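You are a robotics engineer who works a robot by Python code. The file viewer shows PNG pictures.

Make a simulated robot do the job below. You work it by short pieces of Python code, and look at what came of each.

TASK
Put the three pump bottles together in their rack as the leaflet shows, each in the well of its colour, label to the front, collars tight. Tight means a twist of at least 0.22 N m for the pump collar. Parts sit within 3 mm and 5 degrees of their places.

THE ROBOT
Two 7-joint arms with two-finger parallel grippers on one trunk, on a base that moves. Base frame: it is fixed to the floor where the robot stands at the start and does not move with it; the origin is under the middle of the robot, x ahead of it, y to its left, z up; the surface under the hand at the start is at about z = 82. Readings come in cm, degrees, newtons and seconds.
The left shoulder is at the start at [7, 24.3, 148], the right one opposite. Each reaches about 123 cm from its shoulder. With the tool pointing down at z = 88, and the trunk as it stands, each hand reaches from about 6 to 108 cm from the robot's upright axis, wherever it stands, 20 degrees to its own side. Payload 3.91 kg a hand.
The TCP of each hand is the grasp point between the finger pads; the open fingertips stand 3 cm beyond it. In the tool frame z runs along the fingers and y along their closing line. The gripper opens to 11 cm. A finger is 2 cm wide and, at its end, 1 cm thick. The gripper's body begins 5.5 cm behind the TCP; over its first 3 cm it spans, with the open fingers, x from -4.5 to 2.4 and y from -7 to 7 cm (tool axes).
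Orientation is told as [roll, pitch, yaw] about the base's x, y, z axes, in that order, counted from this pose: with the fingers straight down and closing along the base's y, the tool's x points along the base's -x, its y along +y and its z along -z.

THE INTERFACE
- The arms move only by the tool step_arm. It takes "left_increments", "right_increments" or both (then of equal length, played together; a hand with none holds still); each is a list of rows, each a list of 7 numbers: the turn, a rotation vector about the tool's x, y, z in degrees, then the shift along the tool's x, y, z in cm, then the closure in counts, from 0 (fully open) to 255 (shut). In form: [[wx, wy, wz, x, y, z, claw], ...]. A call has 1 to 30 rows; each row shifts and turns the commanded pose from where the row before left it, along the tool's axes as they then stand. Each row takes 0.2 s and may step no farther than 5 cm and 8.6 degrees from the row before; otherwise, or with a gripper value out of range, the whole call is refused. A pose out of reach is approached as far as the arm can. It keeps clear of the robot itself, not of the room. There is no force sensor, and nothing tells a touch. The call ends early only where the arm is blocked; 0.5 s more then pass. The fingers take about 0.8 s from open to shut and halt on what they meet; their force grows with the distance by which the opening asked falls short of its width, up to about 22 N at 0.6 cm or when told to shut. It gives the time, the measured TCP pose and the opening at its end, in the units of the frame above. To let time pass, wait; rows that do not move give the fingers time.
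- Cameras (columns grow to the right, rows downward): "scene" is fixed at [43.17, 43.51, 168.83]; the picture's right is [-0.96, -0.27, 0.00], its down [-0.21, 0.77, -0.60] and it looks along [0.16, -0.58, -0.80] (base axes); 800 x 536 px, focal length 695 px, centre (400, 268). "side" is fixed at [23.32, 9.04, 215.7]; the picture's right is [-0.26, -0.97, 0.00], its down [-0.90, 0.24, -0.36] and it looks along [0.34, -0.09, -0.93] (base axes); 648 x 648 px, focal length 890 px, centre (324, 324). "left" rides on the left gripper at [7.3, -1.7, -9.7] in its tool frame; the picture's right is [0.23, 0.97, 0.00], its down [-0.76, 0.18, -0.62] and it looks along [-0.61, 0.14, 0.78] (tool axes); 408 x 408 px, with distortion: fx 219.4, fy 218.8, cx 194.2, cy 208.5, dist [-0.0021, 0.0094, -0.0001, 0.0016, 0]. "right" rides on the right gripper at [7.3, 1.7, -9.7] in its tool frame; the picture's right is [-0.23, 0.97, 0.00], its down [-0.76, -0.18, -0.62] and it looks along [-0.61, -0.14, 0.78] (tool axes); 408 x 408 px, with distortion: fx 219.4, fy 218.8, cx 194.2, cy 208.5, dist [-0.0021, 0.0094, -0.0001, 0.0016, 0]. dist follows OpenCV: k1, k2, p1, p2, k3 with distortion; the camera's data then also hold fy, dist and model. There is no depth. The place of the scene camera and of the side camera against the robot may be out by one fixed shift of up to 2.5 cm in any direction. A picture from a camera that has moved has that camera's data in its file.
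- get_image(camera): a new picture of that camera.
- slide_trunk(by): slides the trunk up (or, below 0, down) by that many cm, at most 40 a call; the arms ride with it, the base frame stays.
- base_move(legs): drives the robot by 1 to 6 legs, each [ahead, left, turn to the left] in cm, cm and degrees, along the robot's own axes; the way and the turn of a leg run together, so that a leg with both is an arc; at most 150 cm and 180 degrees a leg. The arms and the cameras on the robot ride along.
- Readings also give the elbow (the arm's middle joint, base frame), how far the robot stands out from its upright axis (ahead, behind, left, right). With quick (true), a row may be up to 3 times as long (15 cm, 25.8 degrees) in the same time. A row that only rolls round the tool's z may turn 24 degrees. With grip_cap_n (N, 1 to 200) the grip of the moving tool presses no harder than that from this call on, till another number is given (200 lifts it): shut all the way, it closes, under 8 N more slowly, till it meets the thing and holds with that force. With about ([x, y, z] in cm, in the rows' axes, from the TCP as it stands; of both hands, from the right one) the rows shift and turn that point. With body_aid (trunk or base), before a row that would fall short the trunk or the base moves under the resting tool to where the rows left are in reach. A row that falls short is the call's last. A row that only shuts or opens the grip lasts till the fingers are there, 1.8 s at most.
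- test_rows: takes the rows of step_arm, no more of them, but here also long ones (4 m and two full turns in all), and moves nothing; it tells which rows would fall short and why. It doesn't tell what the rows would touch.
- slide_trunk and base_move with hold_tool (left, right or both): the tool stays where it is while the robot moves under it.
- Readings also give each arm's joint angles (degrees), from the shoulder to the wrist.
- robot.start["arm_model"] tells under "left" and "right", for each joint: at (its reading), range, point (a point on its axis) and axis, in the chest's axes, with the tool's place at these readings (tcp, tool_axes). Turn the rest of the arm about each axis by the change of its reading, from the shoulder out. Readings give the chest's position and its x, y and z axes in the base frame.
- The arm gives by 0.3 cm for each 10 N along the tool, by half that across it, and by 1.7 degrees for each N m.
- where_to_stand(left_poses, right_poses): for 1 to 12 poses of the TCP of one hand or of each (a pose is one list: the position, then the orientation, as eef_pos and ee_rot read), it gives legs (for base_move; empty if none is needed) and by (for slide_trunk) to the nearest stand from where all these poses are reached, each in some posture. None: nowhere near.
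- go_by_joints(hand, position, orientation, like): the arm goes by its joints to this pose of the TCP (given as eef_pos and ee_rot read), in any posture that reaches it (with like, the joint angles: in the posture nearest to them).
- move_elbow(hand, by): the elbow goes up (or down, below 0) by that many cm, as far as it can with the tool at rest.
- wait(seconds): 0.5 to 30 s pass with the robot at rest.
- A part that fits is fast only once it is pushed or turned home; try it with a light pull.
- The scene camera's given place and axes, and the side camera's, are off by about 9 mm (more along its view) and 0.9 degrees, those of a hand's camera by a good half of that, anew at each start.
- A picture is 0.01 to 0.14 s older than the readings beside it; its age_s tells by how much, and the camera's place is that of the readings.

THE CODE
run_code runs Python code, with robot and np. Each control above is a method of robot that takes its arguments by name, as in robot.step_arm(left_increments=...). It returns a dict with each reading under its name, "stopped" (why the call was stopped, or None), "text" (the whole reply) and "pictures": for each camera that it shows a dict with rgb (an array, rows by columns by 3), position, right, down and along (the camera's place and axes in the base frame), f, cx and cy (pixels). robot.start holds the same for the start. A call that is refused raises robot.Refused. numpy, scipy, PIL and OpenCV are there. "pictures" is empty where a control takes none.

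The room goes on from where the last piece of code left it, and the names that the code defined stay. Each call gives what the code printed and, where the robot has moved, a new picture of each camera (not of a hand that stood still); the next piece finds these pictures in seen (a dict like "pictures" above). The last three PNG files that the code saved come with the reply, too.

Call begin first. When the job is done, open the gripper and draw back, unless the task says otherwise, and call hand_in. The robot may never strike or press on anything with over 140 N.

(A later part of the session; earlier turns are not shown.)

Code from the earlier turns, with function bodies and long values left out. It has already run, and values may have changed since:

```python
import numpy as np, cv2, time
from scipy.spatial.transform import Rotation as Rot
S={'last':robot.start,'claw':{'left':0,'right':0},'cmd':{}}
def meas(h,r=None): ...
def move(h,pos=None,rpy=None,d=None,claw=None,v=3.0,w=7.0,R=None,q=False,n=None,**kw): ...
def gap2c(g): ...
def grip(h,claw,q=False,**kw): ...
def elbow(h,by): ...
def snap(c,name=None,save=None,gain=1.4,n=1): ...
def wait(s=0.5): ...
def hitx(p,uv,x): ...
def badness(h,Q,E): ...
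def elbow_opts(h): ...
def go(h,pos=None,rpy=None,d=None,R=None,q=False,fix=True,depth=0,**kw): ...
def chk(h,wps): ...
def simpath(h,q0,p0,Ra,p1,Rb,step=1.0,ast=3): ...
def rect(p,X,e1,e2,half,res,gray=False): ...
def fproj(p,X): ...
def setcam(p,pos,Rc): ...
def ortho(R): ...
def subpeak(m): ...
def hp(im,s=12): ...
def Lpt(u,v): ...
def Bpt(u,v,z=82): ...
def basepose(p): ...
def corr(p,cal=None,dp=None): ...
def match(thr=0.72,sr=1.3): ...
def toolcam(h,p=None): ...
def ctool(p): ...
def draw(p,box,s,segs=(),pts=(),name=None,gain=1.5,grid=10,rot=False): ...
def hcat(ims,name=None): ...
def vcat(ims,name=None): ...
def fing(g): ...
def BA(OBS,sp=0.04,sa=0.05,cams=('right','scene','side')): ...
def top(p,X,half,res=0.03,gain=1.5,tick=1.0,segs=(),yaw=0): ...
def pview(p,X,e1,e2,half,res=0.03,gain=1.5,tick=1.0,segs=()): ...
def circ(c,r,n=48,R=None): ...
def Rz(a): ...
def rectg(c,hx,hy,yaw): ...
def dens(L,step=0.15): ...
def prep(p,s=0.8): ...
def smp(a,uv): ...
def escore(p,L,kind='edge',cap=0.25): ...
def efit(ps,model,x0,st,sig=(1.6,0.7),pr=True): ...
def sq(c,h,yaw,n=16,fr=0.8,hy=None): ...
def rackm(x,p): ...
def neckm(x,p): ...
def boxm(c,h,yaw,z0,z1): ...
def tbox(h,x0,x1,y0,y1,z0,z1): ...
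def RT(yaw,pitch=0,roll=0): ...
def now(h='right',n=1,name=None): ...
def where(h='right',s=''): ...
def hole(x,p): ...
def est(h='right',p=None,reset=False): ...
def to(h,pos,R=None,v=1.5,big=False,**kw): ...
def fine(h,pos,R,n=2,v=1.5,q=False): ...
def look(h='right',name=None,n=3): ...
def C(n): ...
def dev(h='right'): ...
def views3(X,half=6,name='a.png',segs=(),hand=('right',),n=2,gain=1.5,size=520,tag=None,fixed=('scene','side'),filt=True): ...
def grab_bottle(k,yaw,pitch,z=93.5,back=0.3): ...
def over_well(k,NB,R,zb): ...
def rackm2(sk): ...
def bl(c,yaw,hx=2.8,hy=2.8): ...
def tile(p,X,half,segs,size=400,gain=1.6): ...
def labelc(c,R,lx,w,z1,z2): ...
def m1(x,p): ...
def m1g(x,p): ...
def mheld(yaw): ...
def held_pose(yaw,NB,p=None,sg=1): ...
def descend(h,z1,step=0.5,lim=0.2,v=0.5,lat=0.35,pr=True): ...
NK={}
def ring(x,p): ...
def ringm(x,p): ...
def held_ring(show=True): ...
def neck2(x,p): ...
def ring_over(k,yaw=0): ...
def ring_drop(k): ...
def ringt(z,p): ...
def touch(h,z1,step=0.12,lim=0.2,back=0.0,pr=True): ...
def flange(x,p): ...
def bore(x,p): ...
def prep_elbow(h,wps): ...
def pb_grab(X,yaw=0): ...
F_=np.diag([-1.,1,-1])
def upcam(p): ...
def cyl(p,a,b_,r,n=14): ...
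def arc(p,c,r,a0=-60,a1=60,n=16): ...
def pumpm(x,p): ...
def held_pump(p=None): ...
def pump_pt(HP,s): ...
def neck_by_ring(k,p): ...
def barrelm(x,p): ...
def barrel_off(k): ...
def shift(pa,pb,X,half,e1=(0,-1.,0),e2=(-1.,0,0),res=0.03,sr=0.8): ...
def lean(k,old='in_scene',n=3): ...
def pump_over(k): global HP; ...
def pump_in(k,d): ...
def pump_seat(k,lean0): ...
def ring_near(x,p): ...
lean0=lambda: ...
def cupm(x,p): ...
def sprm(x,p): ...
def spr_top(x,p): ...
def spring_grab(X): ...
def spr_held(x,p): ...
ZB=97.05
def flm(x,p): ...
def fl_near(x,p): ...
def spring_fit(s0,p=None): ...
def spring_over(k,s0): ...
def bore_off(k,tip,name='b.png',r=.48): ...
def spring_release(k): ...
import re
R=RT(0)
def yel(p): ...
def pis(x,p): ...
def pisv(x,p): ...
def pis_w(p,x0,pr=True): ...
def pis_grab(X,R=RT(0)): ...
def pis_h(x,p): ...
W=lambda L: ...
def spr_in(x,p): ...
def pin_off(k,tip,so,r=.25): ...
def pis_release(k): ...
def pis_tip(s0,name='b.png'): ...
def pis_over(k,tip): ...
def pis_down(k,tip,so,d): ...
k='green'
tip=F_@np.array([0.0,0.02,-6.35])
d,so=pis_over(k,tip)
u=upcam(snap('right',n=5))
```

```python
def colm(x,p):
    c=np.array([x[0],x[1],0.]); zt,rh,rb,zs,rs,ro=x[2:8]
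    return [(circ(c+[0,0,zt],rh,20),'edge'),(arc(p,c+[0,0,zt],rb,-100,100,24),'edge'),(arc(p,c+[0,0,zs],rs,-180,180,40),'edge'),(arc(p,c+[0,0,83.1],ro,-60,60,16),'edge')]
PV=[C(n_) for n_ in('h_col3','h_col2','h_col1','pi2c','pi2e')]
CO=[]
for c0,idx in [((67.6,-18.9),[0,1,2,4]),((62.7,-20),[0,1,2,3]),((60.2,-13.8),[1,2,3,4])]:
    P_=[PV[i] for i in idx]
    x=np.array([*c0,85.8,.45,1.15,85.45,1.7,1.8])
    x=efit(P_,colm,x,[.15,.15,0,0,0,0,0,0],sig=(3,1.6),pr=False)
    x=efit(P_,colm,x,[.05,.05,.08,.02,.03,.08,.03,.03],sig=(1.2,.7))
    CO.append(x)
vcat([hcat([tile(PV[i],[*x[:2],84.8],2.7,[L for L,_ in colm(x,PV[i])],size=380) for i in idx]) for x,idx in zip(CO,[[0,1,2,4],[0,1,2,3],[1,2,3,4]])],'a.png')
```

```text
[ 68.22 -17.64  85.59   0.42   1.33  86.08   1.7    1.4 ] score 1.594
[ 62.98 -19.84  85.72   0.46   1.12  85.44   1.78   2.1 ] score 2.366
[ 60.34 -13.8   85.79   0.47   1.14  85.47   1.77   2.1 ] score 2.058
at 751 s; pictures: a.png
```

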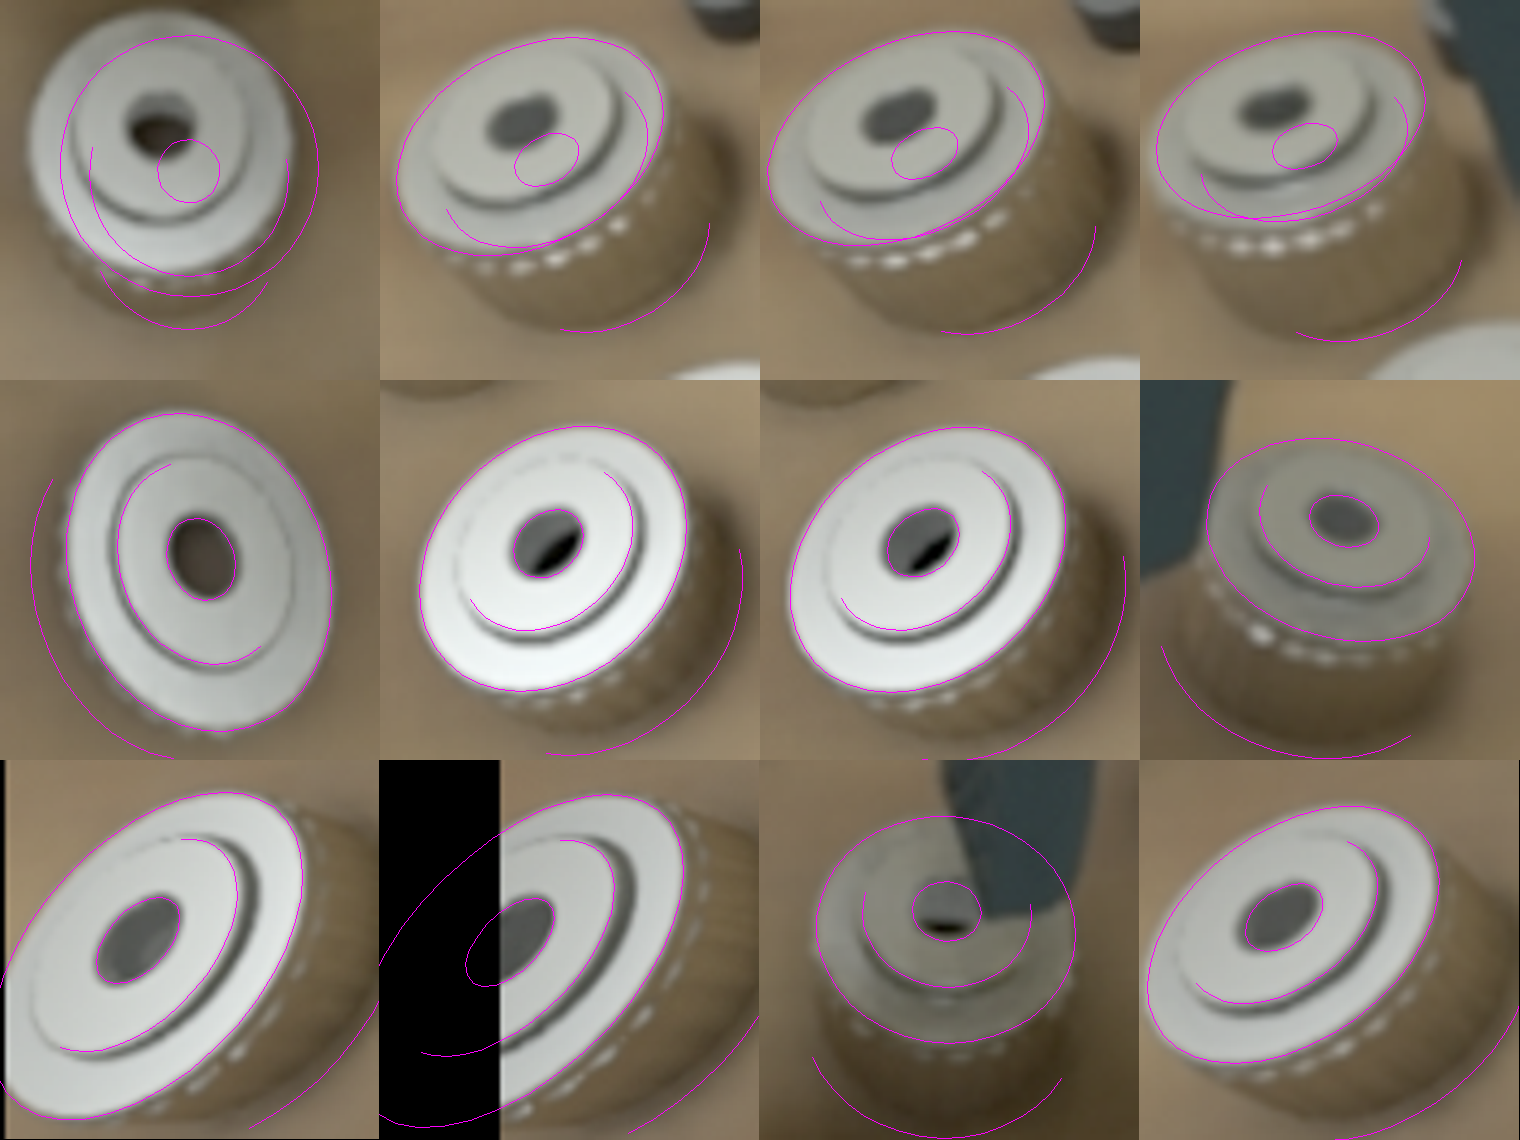

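```python
def colv(x,p):
    c=np.array([x[0],x[1],x[2]])
    return [(circ(c,.47,20),'edge'),(arc(p,c,1.13,-100,100,24),'edge'),(arc(p,c-[0,0,.3],1.78,-180,180,40),'edge')]
x=efit([PV[i] for i in(0,1,2,4)],colv,[68.65,-17.3,85.75],[.1,.1,0],sig=(2,1.2,.7)); CO[0]=x
CO=[np.array([c[0],c[1],85.75]) for c in CO]; print(CO)
def stemm(x,p):
    a=np.array(x[:3]); b=np.array([x[3],x[4],x[2]-3.7])
    return [(circ(a,.39,24),'edge'),(arc(p,b,.64,-110,110,20),'edge')]+[(L,'edge') for L in cyl(p,a+(b-a)*.1,a+(b-a)*.7,.375,14)]
def flo(x,p): return [(arc(p,np.array(x[:3])-[0,0,.12],1.35,-120,120,30),'edge')]
VS={'orange':['pis_orange','pis2_orange','pis_blue','pis2_blue','pis_green','st_a'],'blue':['pis_blue','pis2_blue','pis_green','pis2_green','st_a'],'green':['pis_green','pis2_green','st_a']}
rows=[];ST={}
for k in VS:
    n=np.r_[NK[k][:2],ZB]; P_=[]
    for nm in VS[k]+['sc_q']:
        p=C(nm); f=efit([p],flo,n,[.06,.06,0],pr=False); q=dict(p); q['position']=np.array(p['position'])-(f-n); P_.append(q); print(k,nm,f-n)
    x=efit(P_+[yel(p) for p in P_[:-1]],stemm,[n[0],n[1],101.45,n[0],n[1]],[.06,.06,.06,.06,.06],sig=(1.4,.7)); ST[k]=x
    print(k,'top',x[:2]-n[:2],'disc',x[3:5]-n[:2],'z',x[2])
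    rows.append(hcat([tile(p,n+[0,0,2],3.2,[L for L,_ in stemm(x,p)+flo(n,p)],size=260) for p in P_]))
vcat(rows,'a.png')
```

```text
[ 68.79 -17.35  85.75] score 1.941
[array([ 68.79, -17.35,  85.75]), array([ 62.98, -19.84,  85.75]), array([ 60.34, -13.8 ,  85.75])]
orange pis_orange [0.02 0.03 0.  ]
orange pis2_orange [-0.1 -0.   0. ]
orange pis_blue [0.07 0.14 0.  ]
orange pis2_blue [ 3.39 -1.91  0.  ]
orange pis_green [0.   0.17 0.  ]
orange st_a [-0.47 -0.71  0.  ]
orange sc_q [0.07 0.22 0.  ]
[ 89.33 -26.94 101.51  89.38 -26.98] score 1.759
orange top [-0.02  0.1 ] disc [0.03 0.06] z 101.50869817847118
blue pis_blue [-0.04  0.1   0.  ]
blue pis2_blue [-0.04 -0.01  0.  ]
blue pis_green [-0.07  0.14  0.  ]
blue pis2_green [0.06 0.09 0.  ]
blue st_a [-0.11  0.12  0.  ]
blue sc_q [-0.05  0.19  0.  ]
[ 88.28 -18.84 101.5   88.3  -18.85] score 2.119
blue top [0.03 0.03] disc [0.05 0.02] z 101.50334315088631
green pis_green [-0.08  0.06  0.  ]
green pis2_green [0.02 0.06 0.  ]
green st_a [-0.07  0.08  0.  ]
green sc_q [-0.04  0.07  0.  ]
[ 86.99 -10.57 101.49  87.01 -10.57] score 2.668
green top [-0.02 -0.1 ] disc [-0.  -0.1] z 101.49238262111672
at 751 s; pictures: a.png
```

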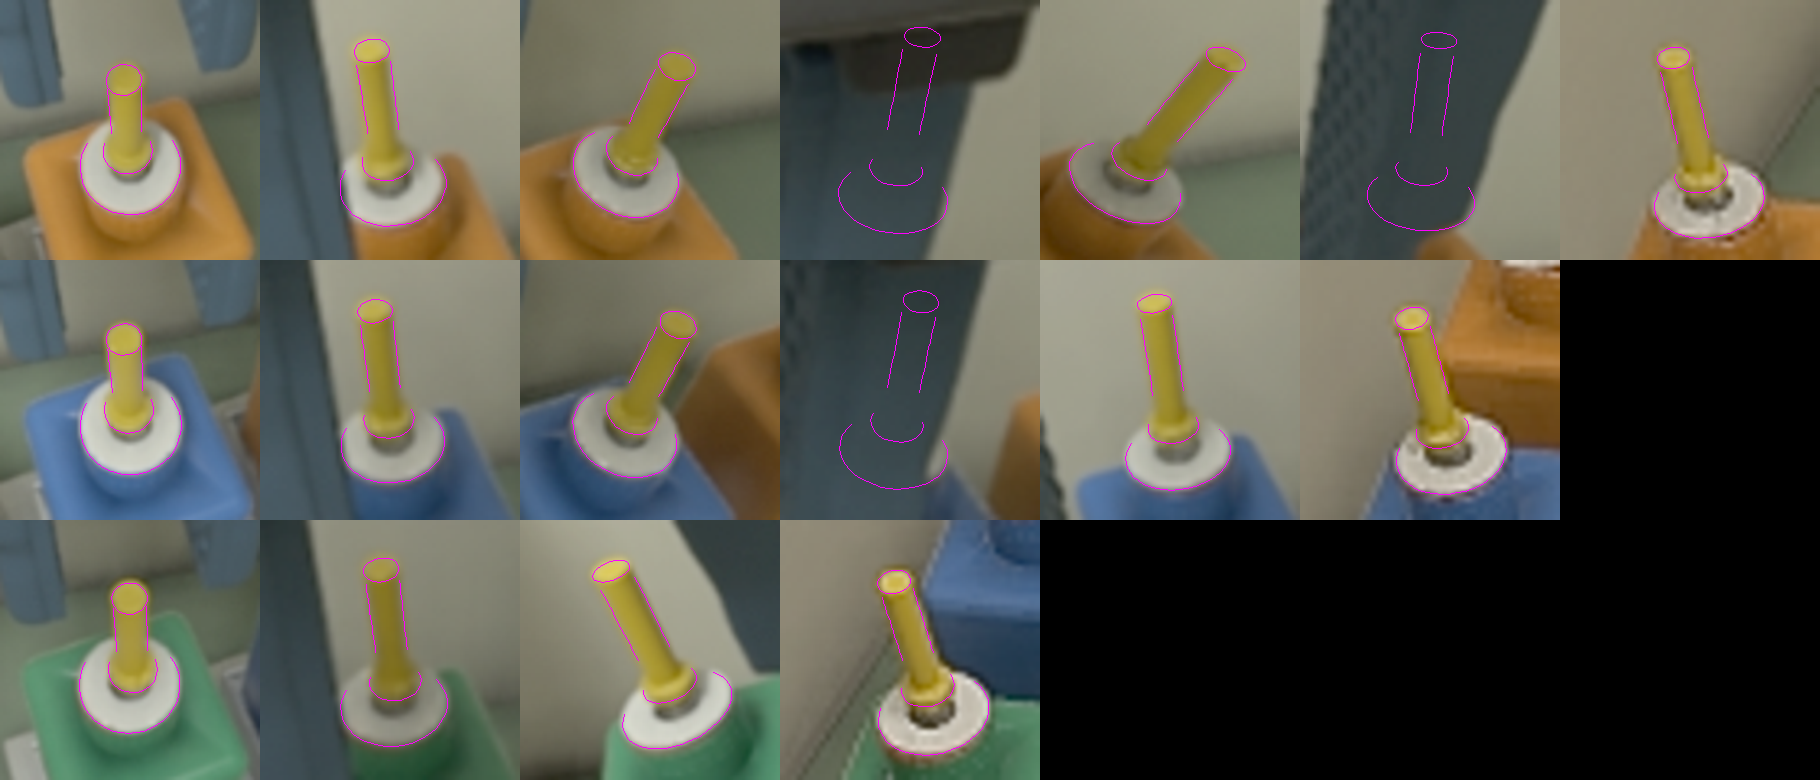

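```python
n=np.r_[NK['blue'][:2],ZB]
go('right',[80,n[1],107],[0,0,0],v=2.5,q=True)
go('right',[n[0]+.25,n[1]+.1,106.0],[0,0,0],v=2.5)
for k in NK:
    print(k); X=NK[k]
    chk('right',[([X[0],X[1],99.5],[0,0,0]),([X[0],X[1],99.5],[0,0,60]),([X[0],X[1],99.5],[0,0,-60]),([X[0],X[1],99.5],[0,0,60]),([X[0],X[1],99.5],[0,0,-90])])
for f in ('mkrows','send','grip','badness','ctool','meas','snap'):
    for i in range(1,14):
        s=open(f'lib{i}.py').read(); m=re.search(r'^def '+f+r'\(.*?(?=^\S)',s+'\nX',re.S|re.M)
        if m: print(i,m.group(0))
```

```text
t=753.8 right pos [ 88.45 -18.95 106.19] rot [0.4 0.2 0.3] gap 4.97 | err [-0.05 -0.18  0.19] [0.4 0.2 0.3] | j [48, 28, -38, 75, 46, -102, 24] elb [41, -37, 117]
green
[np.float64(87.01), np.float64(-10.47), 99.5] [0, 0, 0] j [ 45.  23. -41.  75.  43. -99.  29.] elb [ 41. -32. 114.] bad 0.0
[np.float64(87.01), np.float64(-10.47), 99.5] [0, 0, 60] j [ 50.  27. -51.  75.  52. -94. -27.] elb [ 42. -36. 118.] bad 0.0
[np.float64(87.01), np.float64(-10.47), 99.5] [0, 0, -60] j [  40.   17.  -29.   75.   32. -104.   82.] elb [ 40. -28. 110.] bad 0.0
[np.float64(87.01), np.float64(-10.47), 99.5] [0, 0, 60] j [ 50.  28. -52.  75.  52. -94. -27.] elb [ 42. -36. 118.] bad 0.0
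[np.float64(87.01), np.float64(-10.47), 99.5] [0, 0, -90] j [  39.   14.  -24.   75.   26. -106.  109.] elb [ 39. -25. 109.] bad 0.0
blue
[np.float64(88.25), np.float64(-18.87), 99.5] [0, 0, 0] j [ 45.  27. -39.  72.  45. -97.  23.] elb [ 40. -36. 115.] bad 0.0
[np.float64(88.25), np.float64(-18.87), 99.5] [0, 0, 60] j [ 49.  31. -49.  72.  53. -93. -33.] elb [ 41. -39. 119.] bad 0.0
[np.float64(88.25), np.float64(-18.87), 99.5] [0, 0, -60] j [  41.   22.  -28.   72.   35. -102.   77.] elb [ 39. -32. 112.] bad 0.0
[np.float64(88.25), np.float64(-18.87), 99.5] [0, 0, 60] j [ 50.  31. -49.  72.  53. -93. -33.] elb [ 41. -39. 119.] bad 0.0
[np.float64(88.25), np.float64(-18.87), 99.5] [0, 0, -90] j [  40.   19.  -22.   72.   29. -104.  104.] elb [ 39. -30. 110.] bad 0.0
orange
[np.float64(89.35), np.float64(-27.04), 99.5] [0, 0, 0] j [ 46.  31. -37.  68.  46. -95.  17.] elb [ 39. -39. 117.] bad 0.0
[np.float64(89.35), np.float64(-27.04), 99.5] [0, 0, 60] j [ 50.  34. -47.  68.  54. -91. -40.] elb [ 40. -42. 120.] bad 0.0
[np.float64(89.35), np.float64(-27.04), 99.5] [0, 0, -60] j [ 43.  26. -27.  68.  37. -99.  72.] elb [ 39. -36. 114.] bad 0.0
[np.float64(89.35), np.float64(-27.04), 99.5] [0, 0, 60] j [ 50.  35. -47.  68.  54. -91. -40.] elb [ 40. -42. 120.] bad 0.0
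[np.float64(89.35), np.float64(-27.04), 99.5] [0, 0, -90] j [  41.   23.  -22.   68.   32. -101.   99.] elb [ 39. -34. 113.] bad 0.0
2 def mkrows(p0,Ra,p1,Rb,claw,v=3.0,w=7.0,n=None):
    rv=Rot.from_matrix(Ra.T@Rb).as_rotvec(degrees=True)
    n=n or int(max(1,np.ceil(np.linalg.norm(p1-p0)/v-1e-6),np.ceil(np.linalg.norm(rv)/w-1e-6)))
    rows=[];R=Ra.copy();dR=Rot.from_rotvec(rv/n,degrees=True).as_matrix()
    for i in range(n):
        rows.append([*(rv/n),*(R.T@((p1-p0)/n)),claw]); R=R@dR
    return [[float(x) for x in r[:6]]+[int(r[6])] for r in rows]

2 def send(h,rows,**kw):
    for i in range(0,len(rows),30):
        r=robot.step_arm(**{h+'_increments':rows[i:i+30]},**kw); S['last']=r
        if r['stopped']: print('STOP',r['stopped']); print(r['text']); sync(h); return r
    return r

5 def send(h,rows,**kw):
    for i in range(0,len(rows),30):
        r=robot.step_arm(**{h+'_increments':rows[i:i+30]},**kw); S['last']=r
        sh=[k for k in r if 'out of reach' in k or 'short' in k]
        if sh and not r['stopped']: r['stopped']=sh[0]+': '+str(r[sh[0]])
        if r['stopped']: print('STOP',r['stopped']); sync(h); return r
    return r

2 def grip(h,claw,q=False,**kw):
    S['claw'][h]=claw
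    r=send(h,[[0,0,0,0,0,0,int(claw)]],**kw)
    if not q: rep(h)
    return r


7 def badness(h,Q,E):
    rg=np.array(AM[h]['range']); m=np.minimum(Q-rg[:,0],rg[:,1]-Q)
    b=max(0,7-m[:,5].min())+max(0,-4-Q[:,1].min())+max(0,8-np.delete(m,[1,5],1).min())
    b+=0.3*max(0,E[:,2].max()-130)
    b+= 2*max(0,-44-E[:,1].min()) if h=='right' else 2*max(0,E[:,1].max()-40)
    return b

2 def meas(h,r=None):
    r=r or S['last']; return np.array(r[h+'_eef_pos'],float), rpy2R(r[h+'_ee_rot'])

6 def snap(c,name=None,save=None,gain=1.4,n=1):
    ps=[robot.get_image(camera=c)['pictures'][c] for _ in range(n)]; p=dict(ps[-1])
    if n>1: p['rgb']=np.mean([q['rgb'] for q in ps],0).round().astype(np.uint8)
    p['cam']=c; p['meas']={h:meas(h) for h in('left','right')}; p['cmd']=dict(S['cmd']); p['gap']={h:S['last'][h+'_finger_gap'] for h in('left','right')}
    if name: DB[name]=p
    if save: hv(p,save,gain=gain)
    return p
at 754 s; pictures: scene, right, side
```

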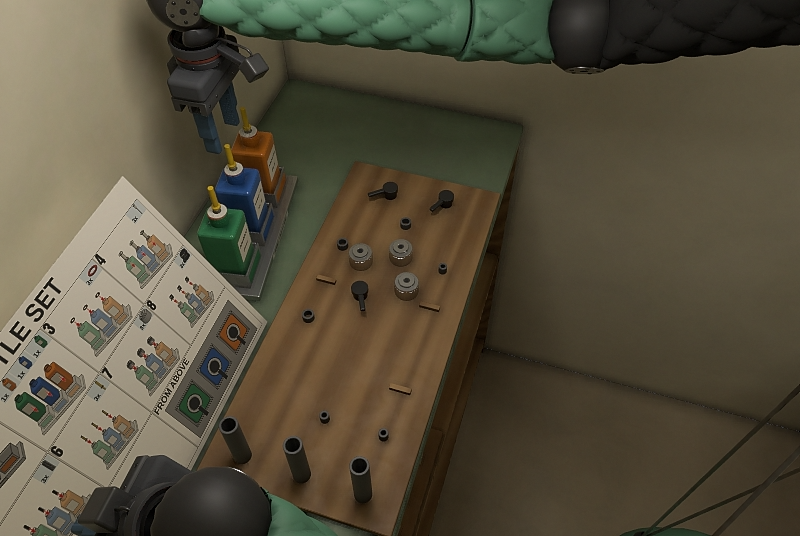

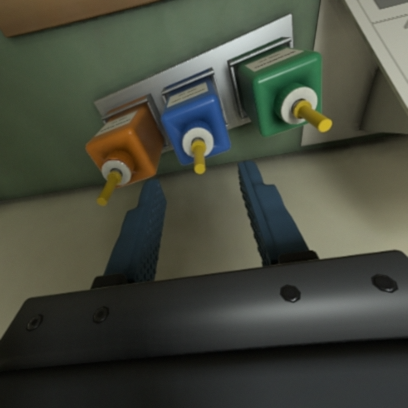

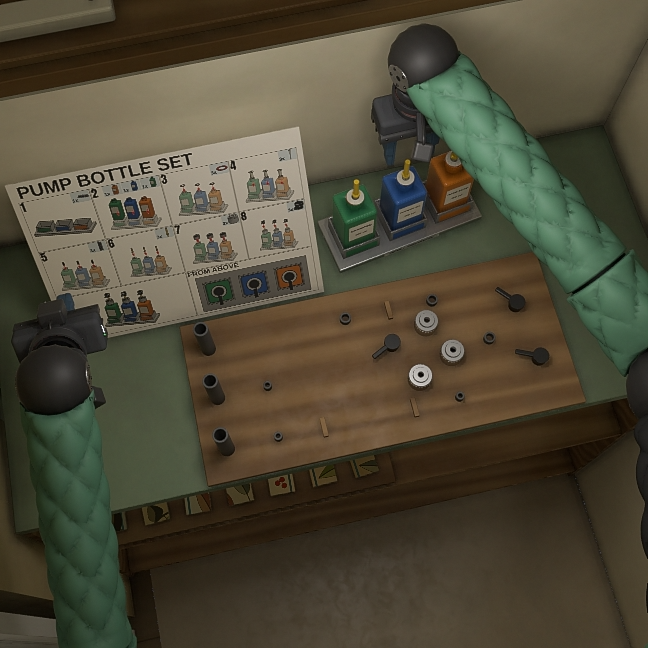

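```python
est(); fine('right',[n[0],n[1],99.7],RT(0))
cp,cR=S['cmd']['right']; cp=cp.copy(); cR=cR.copy(); REC=[];ims=[]
for yw in (0,30,60,30,0,-30,-60,-30,0):
    move('right',cp,R=Rz(yw)@cR,q=True,w=8)
    p=snap('right',n=4); t,Rt=ctool(p); m,mR=meas('right'); u=upcam(p)
    f=efit([u],flo,[0,0,ZB-99.7],[.06,.06,0],pr=False)
    s=efit([u,yel(u)],stemm,[f[0],f[1],101.5-99.7,f[0],f[1]],[.05,.05,0,.05,.05],sig=(1.4,.7),pr=False)
    REC.append((yw,(t+m)/2-cp,f,s))
    print(yw,'pos-cmd',(t+m)/2-cp,'rot',Rot.from_matrix(Rt@(Rz(yw)@cR).T).as_rotvec(degrees=True),'flange in tool',f[:2],'world',(Rz(yw)@f)[:2],'top',s[:2],'j',np.round(S['last']['right_joint angles']).astype(int).tolist())
    if len(ims)<7 and yw in(60,0,-60): ims.append(tile(u,[0,0,-.5],3.2,[L for L,_ in flo(f,u)+stemm(s,u)],size=400))
hcat(ims[:4],'a.png')
```

```text
fine tool [ 88.26 -18.92  99.73] [-0.04 -0.03  0.18] err [ 0.01 -0.05  0.03] [-0.04 -0.03  0.18] off [-0.14 -0.12  0.31] j [46, 28, -40, 72, 45, -97, 23] elb [ 40. -36. 116.]
0 pos-cmd [-0.13 -0.15  0.33] rot [0.21 0.   0.16] flange in tool [-0.06  0.09] world [-0.06  0.09] top [-0.1   0.11] j [46, 28, -40, 72, 45, -97, 23]
30 pos-cmd [-0.07 -0.01  0.25] rot [0.43 0.12 0.1 ] flange in tool [-0.02  0.03] world [-0.03  0.01] top [0.01 0.05] j [48, 30, -44, 72, 49, -95, -5]
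60 pos-cmd [-0.1   0.05  0.27] rot [ 0.34 -0.1   0.02] flange in tool [-0.06  0.04] world [-0.07 -0.03] top [0.01 0.01] j [50, 31, -49, 72, 52, -93, -33]
30 pos-cmd [-0.17 -0.07  0.26] rot [ 0.64  0.02 -0.19] flange in tool [0.04 0.04] world [0.02 0.06] top [0.08 0.07] j [48, 30, -45, 72, 50, -95, -4]
0 pos-cmd [-0.23 -0.1   0.29] rot [ 0.45 -0.01 -0.21] flange in tool [0.   0.05] world [0.   0.05] top [-0.01  0.09] j [45, 27, -39, 72, 45, -97, 23]
-30 pos-cmd [-0.28 -0.13  0.26] rot [ 0.27 -0.16 -0.12] flange in tool [0.01 0.06] world [0.04 0.05] top [-0.03  0.09] j [44, 25, -34, 72, 40, -99, 51]
-60 pos-cmd [-0.27 -0.07  0.27] rot [ 0.45 -0.05  0.09] flange in tool [-0.01 -0.04] world [-0.04 -0.01] top [-0.11 -0.07] j [42, 22, -28, 72, 35, -102, 78]
-30 pos-cmd [-0.25 -0.11  0.29] rot [ 0.45 -0.    0.14] flange in tool [-0.07  0.01] world [-0.05  0.05] top [-0.14  0.05] j [44, 25, -34, 72, 41, -99, 51]
0 pos-cmd [-0.08 -0.06  0.3 ] rot [ 0.29 -0.22  0.07] flange in tool [-0.05  0.04] world [-0.05  0.04] top [-0.02  0.05] j [46, 27, -40, 72, 45, -97, 23]
at 766 s; pictures: scene, right, side, a.png
```

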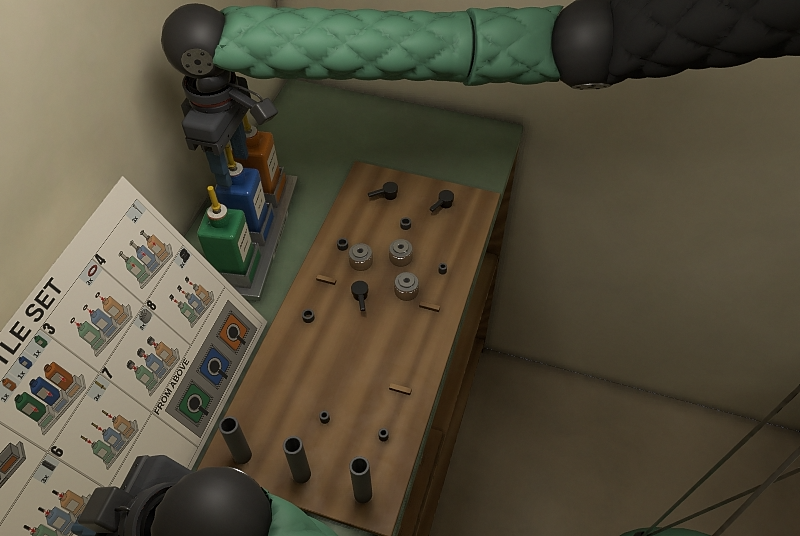

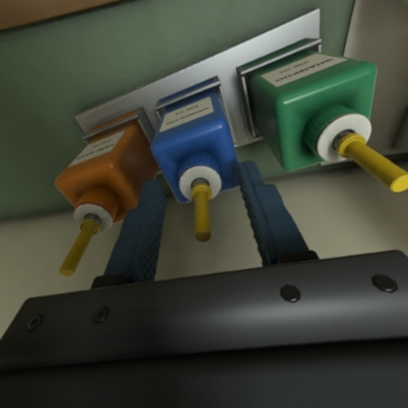

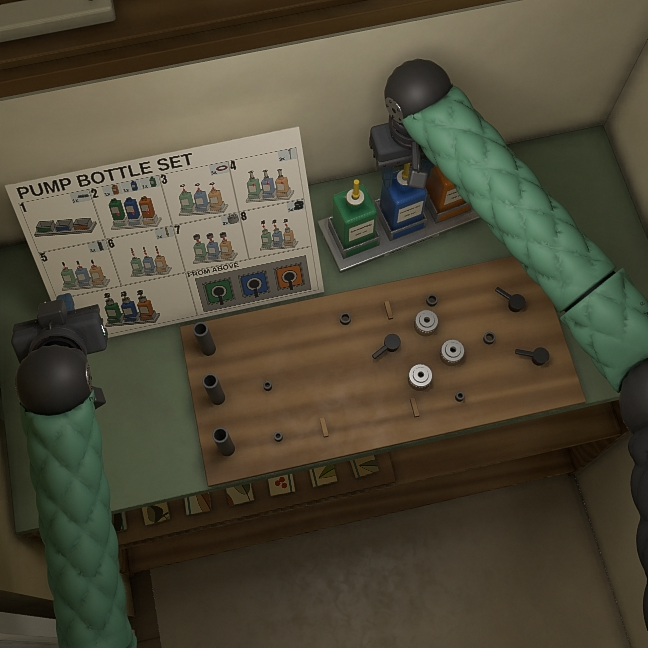

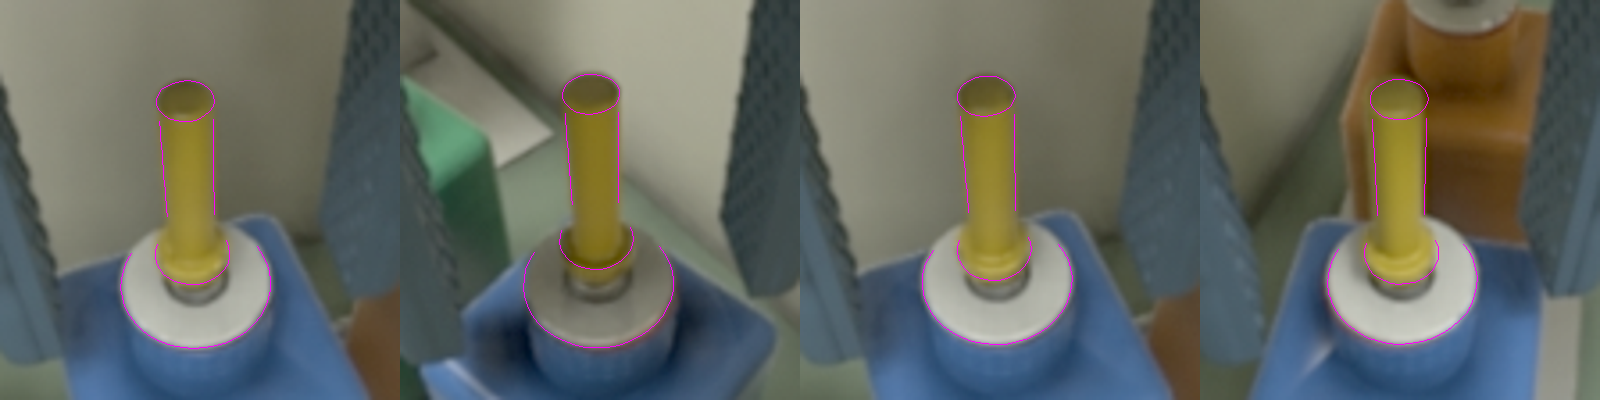

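```python
look('right','blue_dry',n=6)
move('right',d=[0,0,6],v=1.5,q=True)
go('right',[78,-18,104],[0,0,0],v=2.5,q=True)
X=CO[0]; grip('right',gap2c(4.7),q=True)
go('right',[X[0]+.1,X[1],90.2],[0,0,0],v=2.5); est()
snap('scene','ref_sc',n=8); snap('side','ref_sd',n=8)
fine('right',[X[0],X[1],89.6],RT(0)); p=look(n=5); x=efit([p],colv,X,[.06,.06,0])
hcat([tile(p,x-[0,0,1],4.5,[L for L,_ in colv(x,p)],size=700)],'a.png')
```

```text
t=771.0 right pos [ 68.7  -17.54  90.52] rot [ 0.5 -0.2 -0.1] gap 4.68 | err [-0.19 -0.19  0.32] [ 0.5 -0.2 -0.1] | j [25, 36, -38, 97, 43, -94, 34] elb [25, -44, 108]
fine tool [ 68.79 -17.36  89.62] [ 0.07 -0.16 -0.02] err [ 0.01 -0.01  0.02] [ 0.07 -0.16 -0.02] off [-0.3  -0.13  0.3 ] j [25, 36, -39, 96, 43, -94, 34] elb [ 25. -43. 109.]
[ 68.71 -17.36  85.75] score 1.66
at 772 s; pictures: scene, right, side, a.png
```

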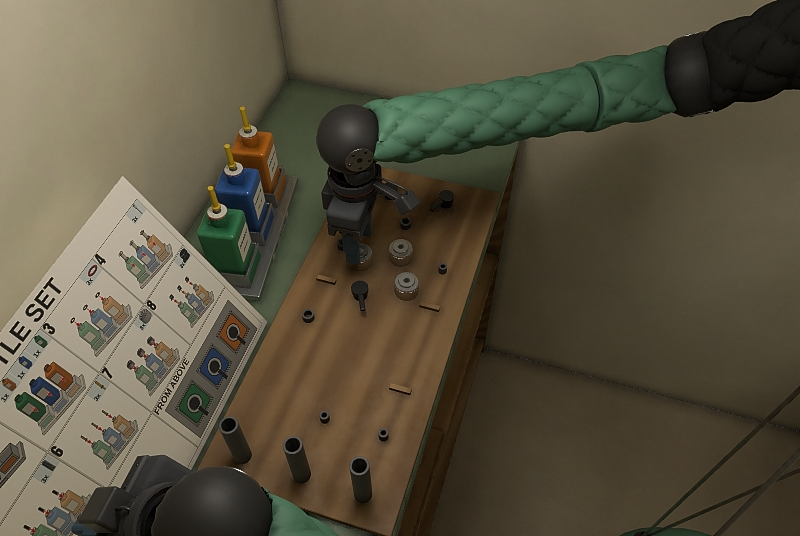

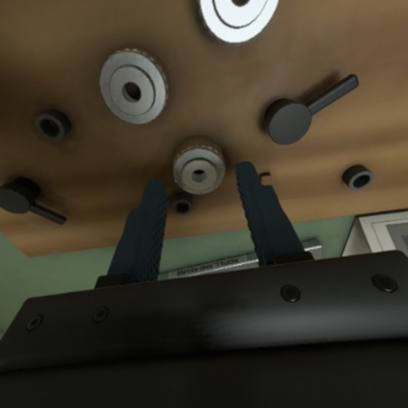

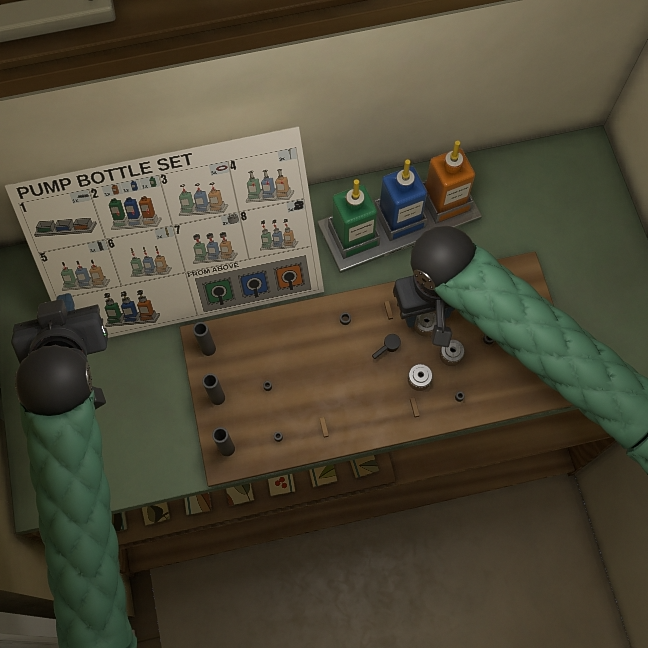

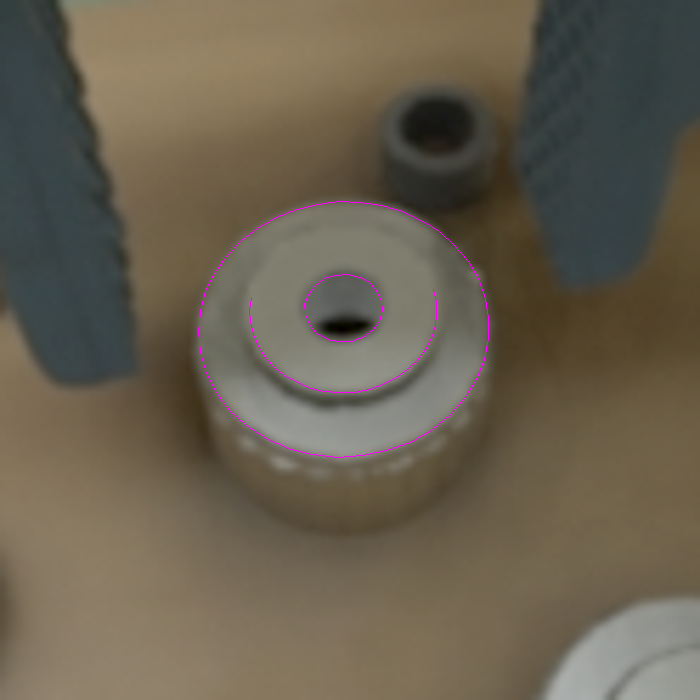

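```python
def col_grab(x,R=RT(0),cap=14):
    fine('right',[x[0],x[1],87.6],R,q=True); p=look(n=4); x2=efit([p],colv,x,[.04,.04,0])
    fine('right',[*((x+2*x2)/3)[:2],86.5],R); p=look(n=5); x3=efit([p],colv,x2,[.04,.04,0]); t,Rt=p['tool']
    if np.abs(x3-t)[:2].max()>0.08: fine('right',[*((x2+2*x3)/3)[:2],86.5],R); p=look(n=5); x3=efit([p],colv,x2,[.04,.04,0]); t,Rt=p['tool']
    s=F_@Rt.T@(x3-t); print('collar top in tool frame before',s)
    grip('right',255,grip_cap_n=cap); wait(.5); print(dev())
    u0=upcam(snap('right',n=5)); c0=efit([u0],colv,s,[.04,.04,0])
    move('right',d=[0,0,.6],v=.3,q=True); move('right',d=[0,0,3.5],v=1.5,q=True); est()
    u=upcam(snap('right',n=6)); c=efit([u],colv,c0,[.04,.04,0]); c2=efit([u],colv,c0,[.04,.04,.06])
    hcat([tile(u0,[0,0,-1.6],3.2,[L for L,_ in colv(c0,u0)],size=560),tile(u,[0,0,-1.6],3.2,[L for L,_ in colv(c,u)],size=560)],'a.png')
    return c
ch=col_grab(x)
```

```text
[ 68.68 -17.41  85.75] score 1.617
fine tool [ 68.72 -17.37  86.49] [-0.02  0.07 -0.05] err [ 0.03  0.03 -0.01] [-0.02  0.07 -0.05] off [-0.15 -0.12  0.31] j [25, 36, -40, 93, 42, -91, 34] elb [ 25. -43. 108.]
[ 68.73 -17.46  85.75] score 1.586
fine tool [ 68.72 -17.43  86.53] [-0.06  0.07  0.04] err [0.01 0.01 0.03] [-0.06  0.07  0.04] off [-0.08 -0.08  0.3 ] j [25, 36, -40, 93, 42, -91, 34] elb [ 25. -43. 108.]
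[ 68.76 -17.37  85.75] score 1.552
collar top in tool frame before [ 0.04  0.06 -0.77]
t=775.9 right pos [ 68.72 -17.47  86.55] rot [ 0.  -0.3  0. ] gap 3.51 | err [-0.09 -0.12  0.32] [ 0.4 -0.3 -0. ] | j [25, 36, -40, 93, 42, -90, 34] elb [25, -43, 108]
(array([ 0.02, -0.02,  0.07]), array([ 0.24, -0.27, -0.13]))
[ 0.04  0.   -0.77] score 1.452
[ 0.04 -0.   -0.77] score 1.729
[-0.03  0.01 -0.65] score 1.747
at 778 s; pictures: scene, right, side, a.png
```

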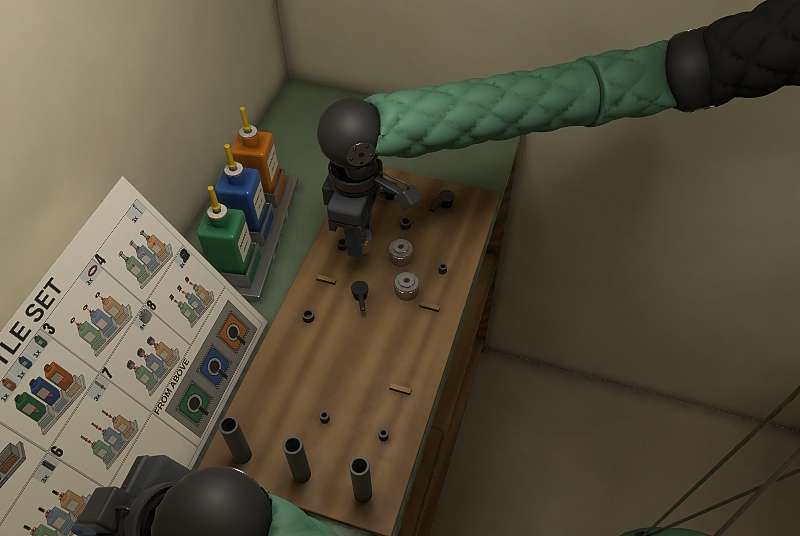

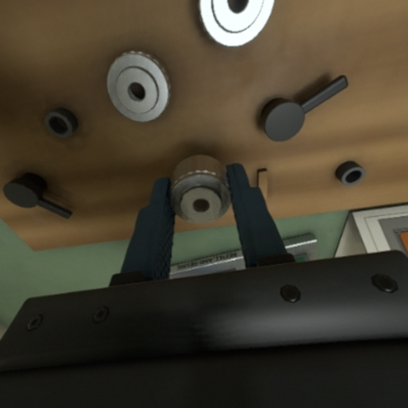

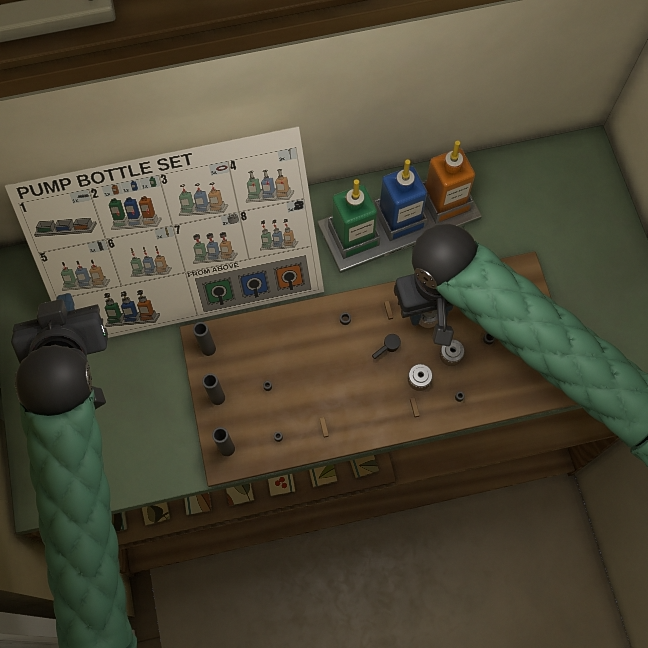

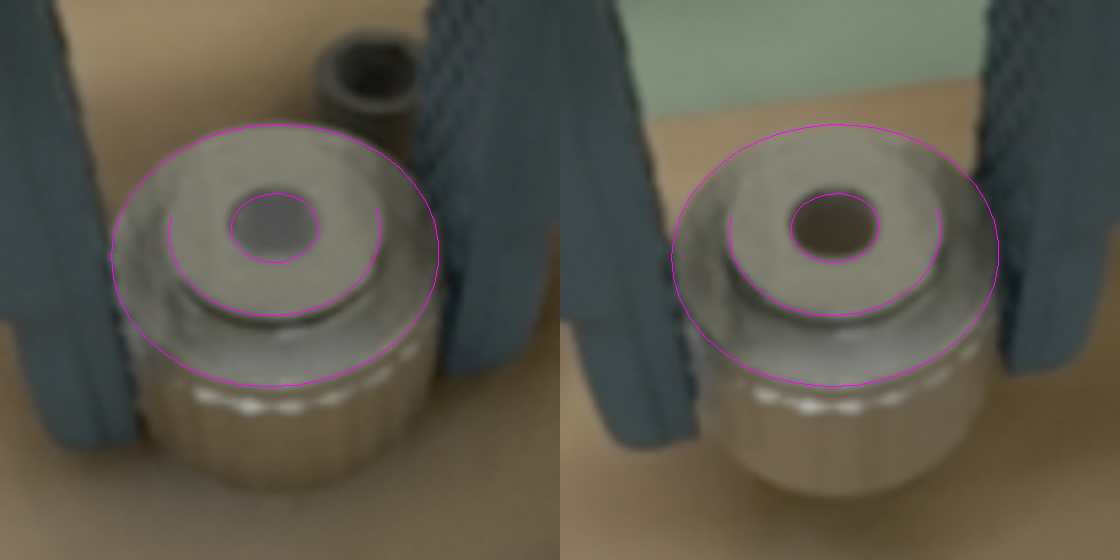

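```python
def col_off(k,ch,so,name=None,pr=True):
    p=look(n=6); t,Rt=p['tool']; u=upcam(p); c=efit([u],colv,ch,[.03,.03,0],sig=(1.,.7),pr=False); cw=t+Rt@F_@c
    n=np.r_[NK[k][:2],ZB]
    h=cw[2]-2.7-ZB; ang=100 if h>4.5 else 75 if h>3 else 55
    m=lambda x,p:[(arc(p,np.array(x[:3])-[0,0,.12],1.35,-ang,ang,24),'edge')]
    f=efit([p],m,n,[.05,.05,0],pr=False); d=f+so-cw
    if pr: print('collar in hand',c,'bottom z',round(cw[2]-2.7,2),'flange-NK',(f-n)[:2],'stem-hole',d[:2])
    q=C(snap('scene',n=6))
    return d,hcat([tile(p,n+[0,0,(cw[2]-ZB)*.55],4.2,[m(f,p)[0][0],circ(cw,.47)],size=480),tile(q,n+[0,0,(cw[2]-ZB)*.5],4.2,[],size=480)])
k='blue'; n=np.r_[NK[k][:2],ZB]; so=np.array([0.02,0.02,0])
go('right',[76,-18,104],R=R,v=2.5,q=True)
go('right',[n[0]-7,n[1],107.3],R=R,v=2.5,q=True); est()
to('right',np.r_[n[:2],107.2]+so-[ch[0],ch[1],0],R,v=2,big=True); fine('right',np.r_[n[:2],106.4]+so-[ch[0],ch[1],0],R)
d,i1=col_off(k,ch,so)
move('right',d=[d[0],d[1],-1.1],v=.6,q=True); est()
d,i2=col_off(k,ch,so); hcat([i1,i2],'a.png')
```

```text
fine tool [ 88.17 -18.9  106.43] [-0.1  -0.    0.02] err [-0.05 -0.05  0.03] [-0.1  -0.    0.02] off [-0.13 -0.09  0.44] j [48, 28, -38, 76, 46, -103, 25] elb [ 42. -37. 117.]
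collar in hand [ 0.03  0.   -0.77] bottom z 102.95 flange-NK [0.01 0.12] stem-hole [0.08 0.17]
collar in hand [ 0.03  0.   -0.77] bottom z 101.83 flange-NK [-0.09  0.03] stem-hole [-0.09 -0.  ]
at 785 s; pictures: scene, right, side, a.png
```

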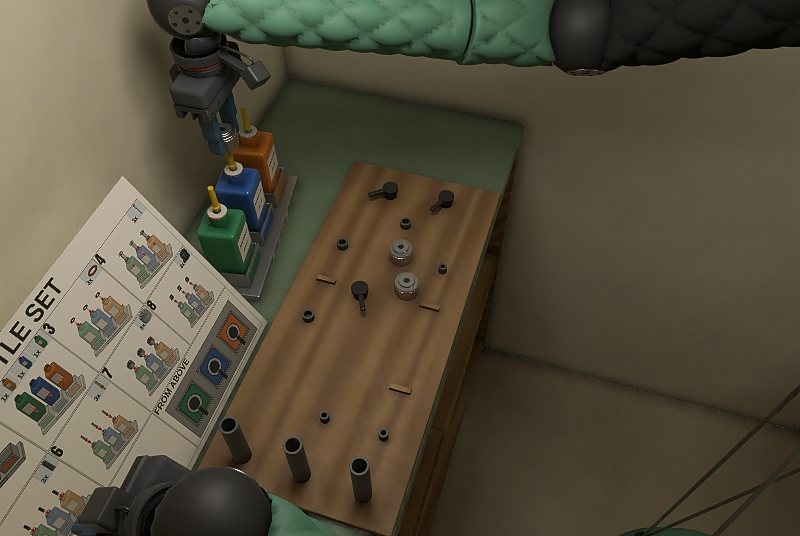

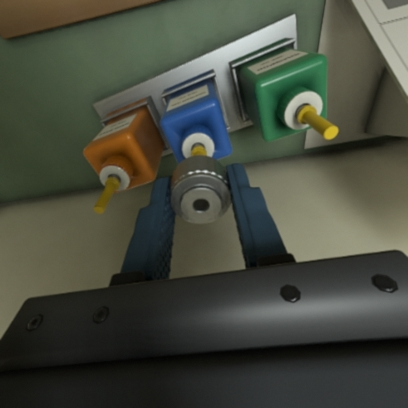

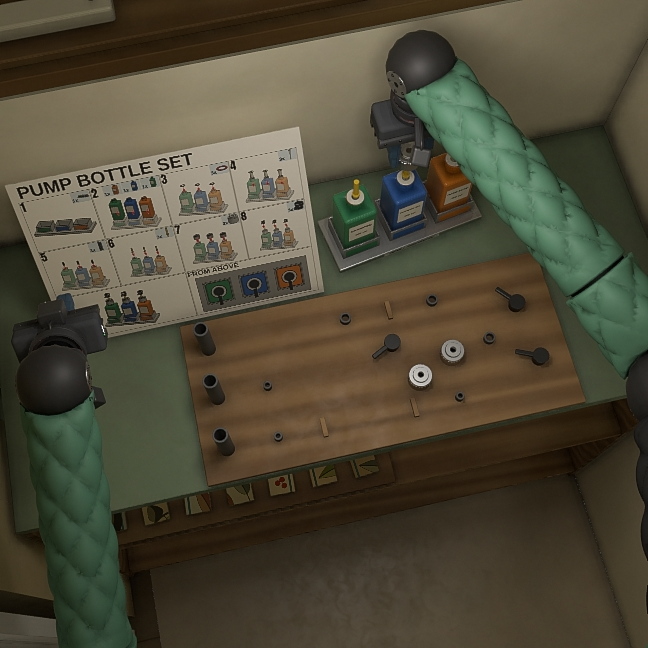

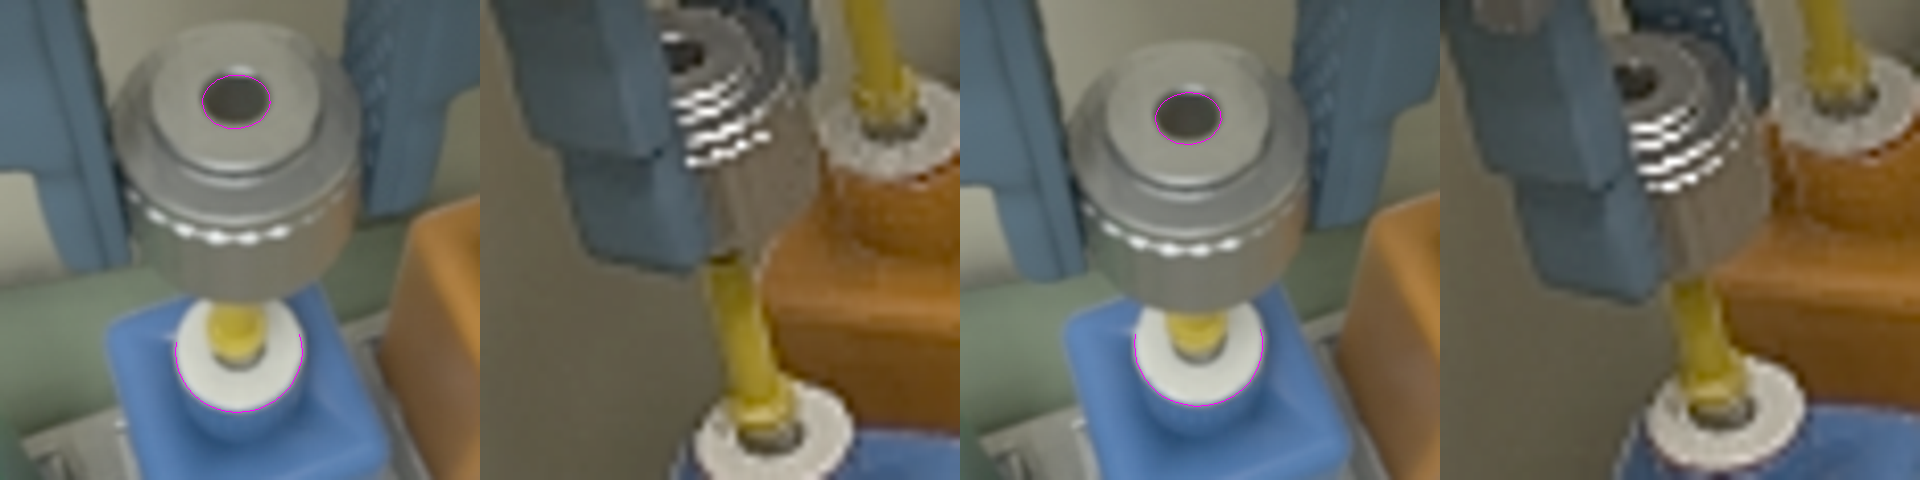

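```python
move('right',d=[.6*d[0],.6*d[1],-0.8],v=.5,q=True); est()
d,i1=col_off(k,ch,so)
move('right',d=[.6*d[0],.6*d[1],-0.6],v=.4,q=True); est()
d,i2=col_off(k,ch,so)
move('right',d=[.6*d[0],.6*d[1],-0.15],v=.4,q=True); est()
z=touch('right',103.05,step=0.15,lim=0.22)
d,i3=col_off(k,ch,so); hcat([i2,i3],'a.png')
```

```text
collar in hand [ 0.03  0.   -0.77] bottom z 101.02 flange-NK [-0.03  0.03] stem-hole [0.07 0.01]
collar in hand [ 0.03  0.   -0.77] bottom z 100.44 flange-NK [-0.04  0.04] stem-hole [0.04 0.02]
  no stall [103.56 103.38 103.13 103.07 102.9 ]
collar in hand [ 0.02  0.   -0.77] bottom z 99.49 flange-NK [0.02 0.04] stem-hole [ 0.08 -0.04]
at 790 s; pictures: scene, right, side, a.png
```

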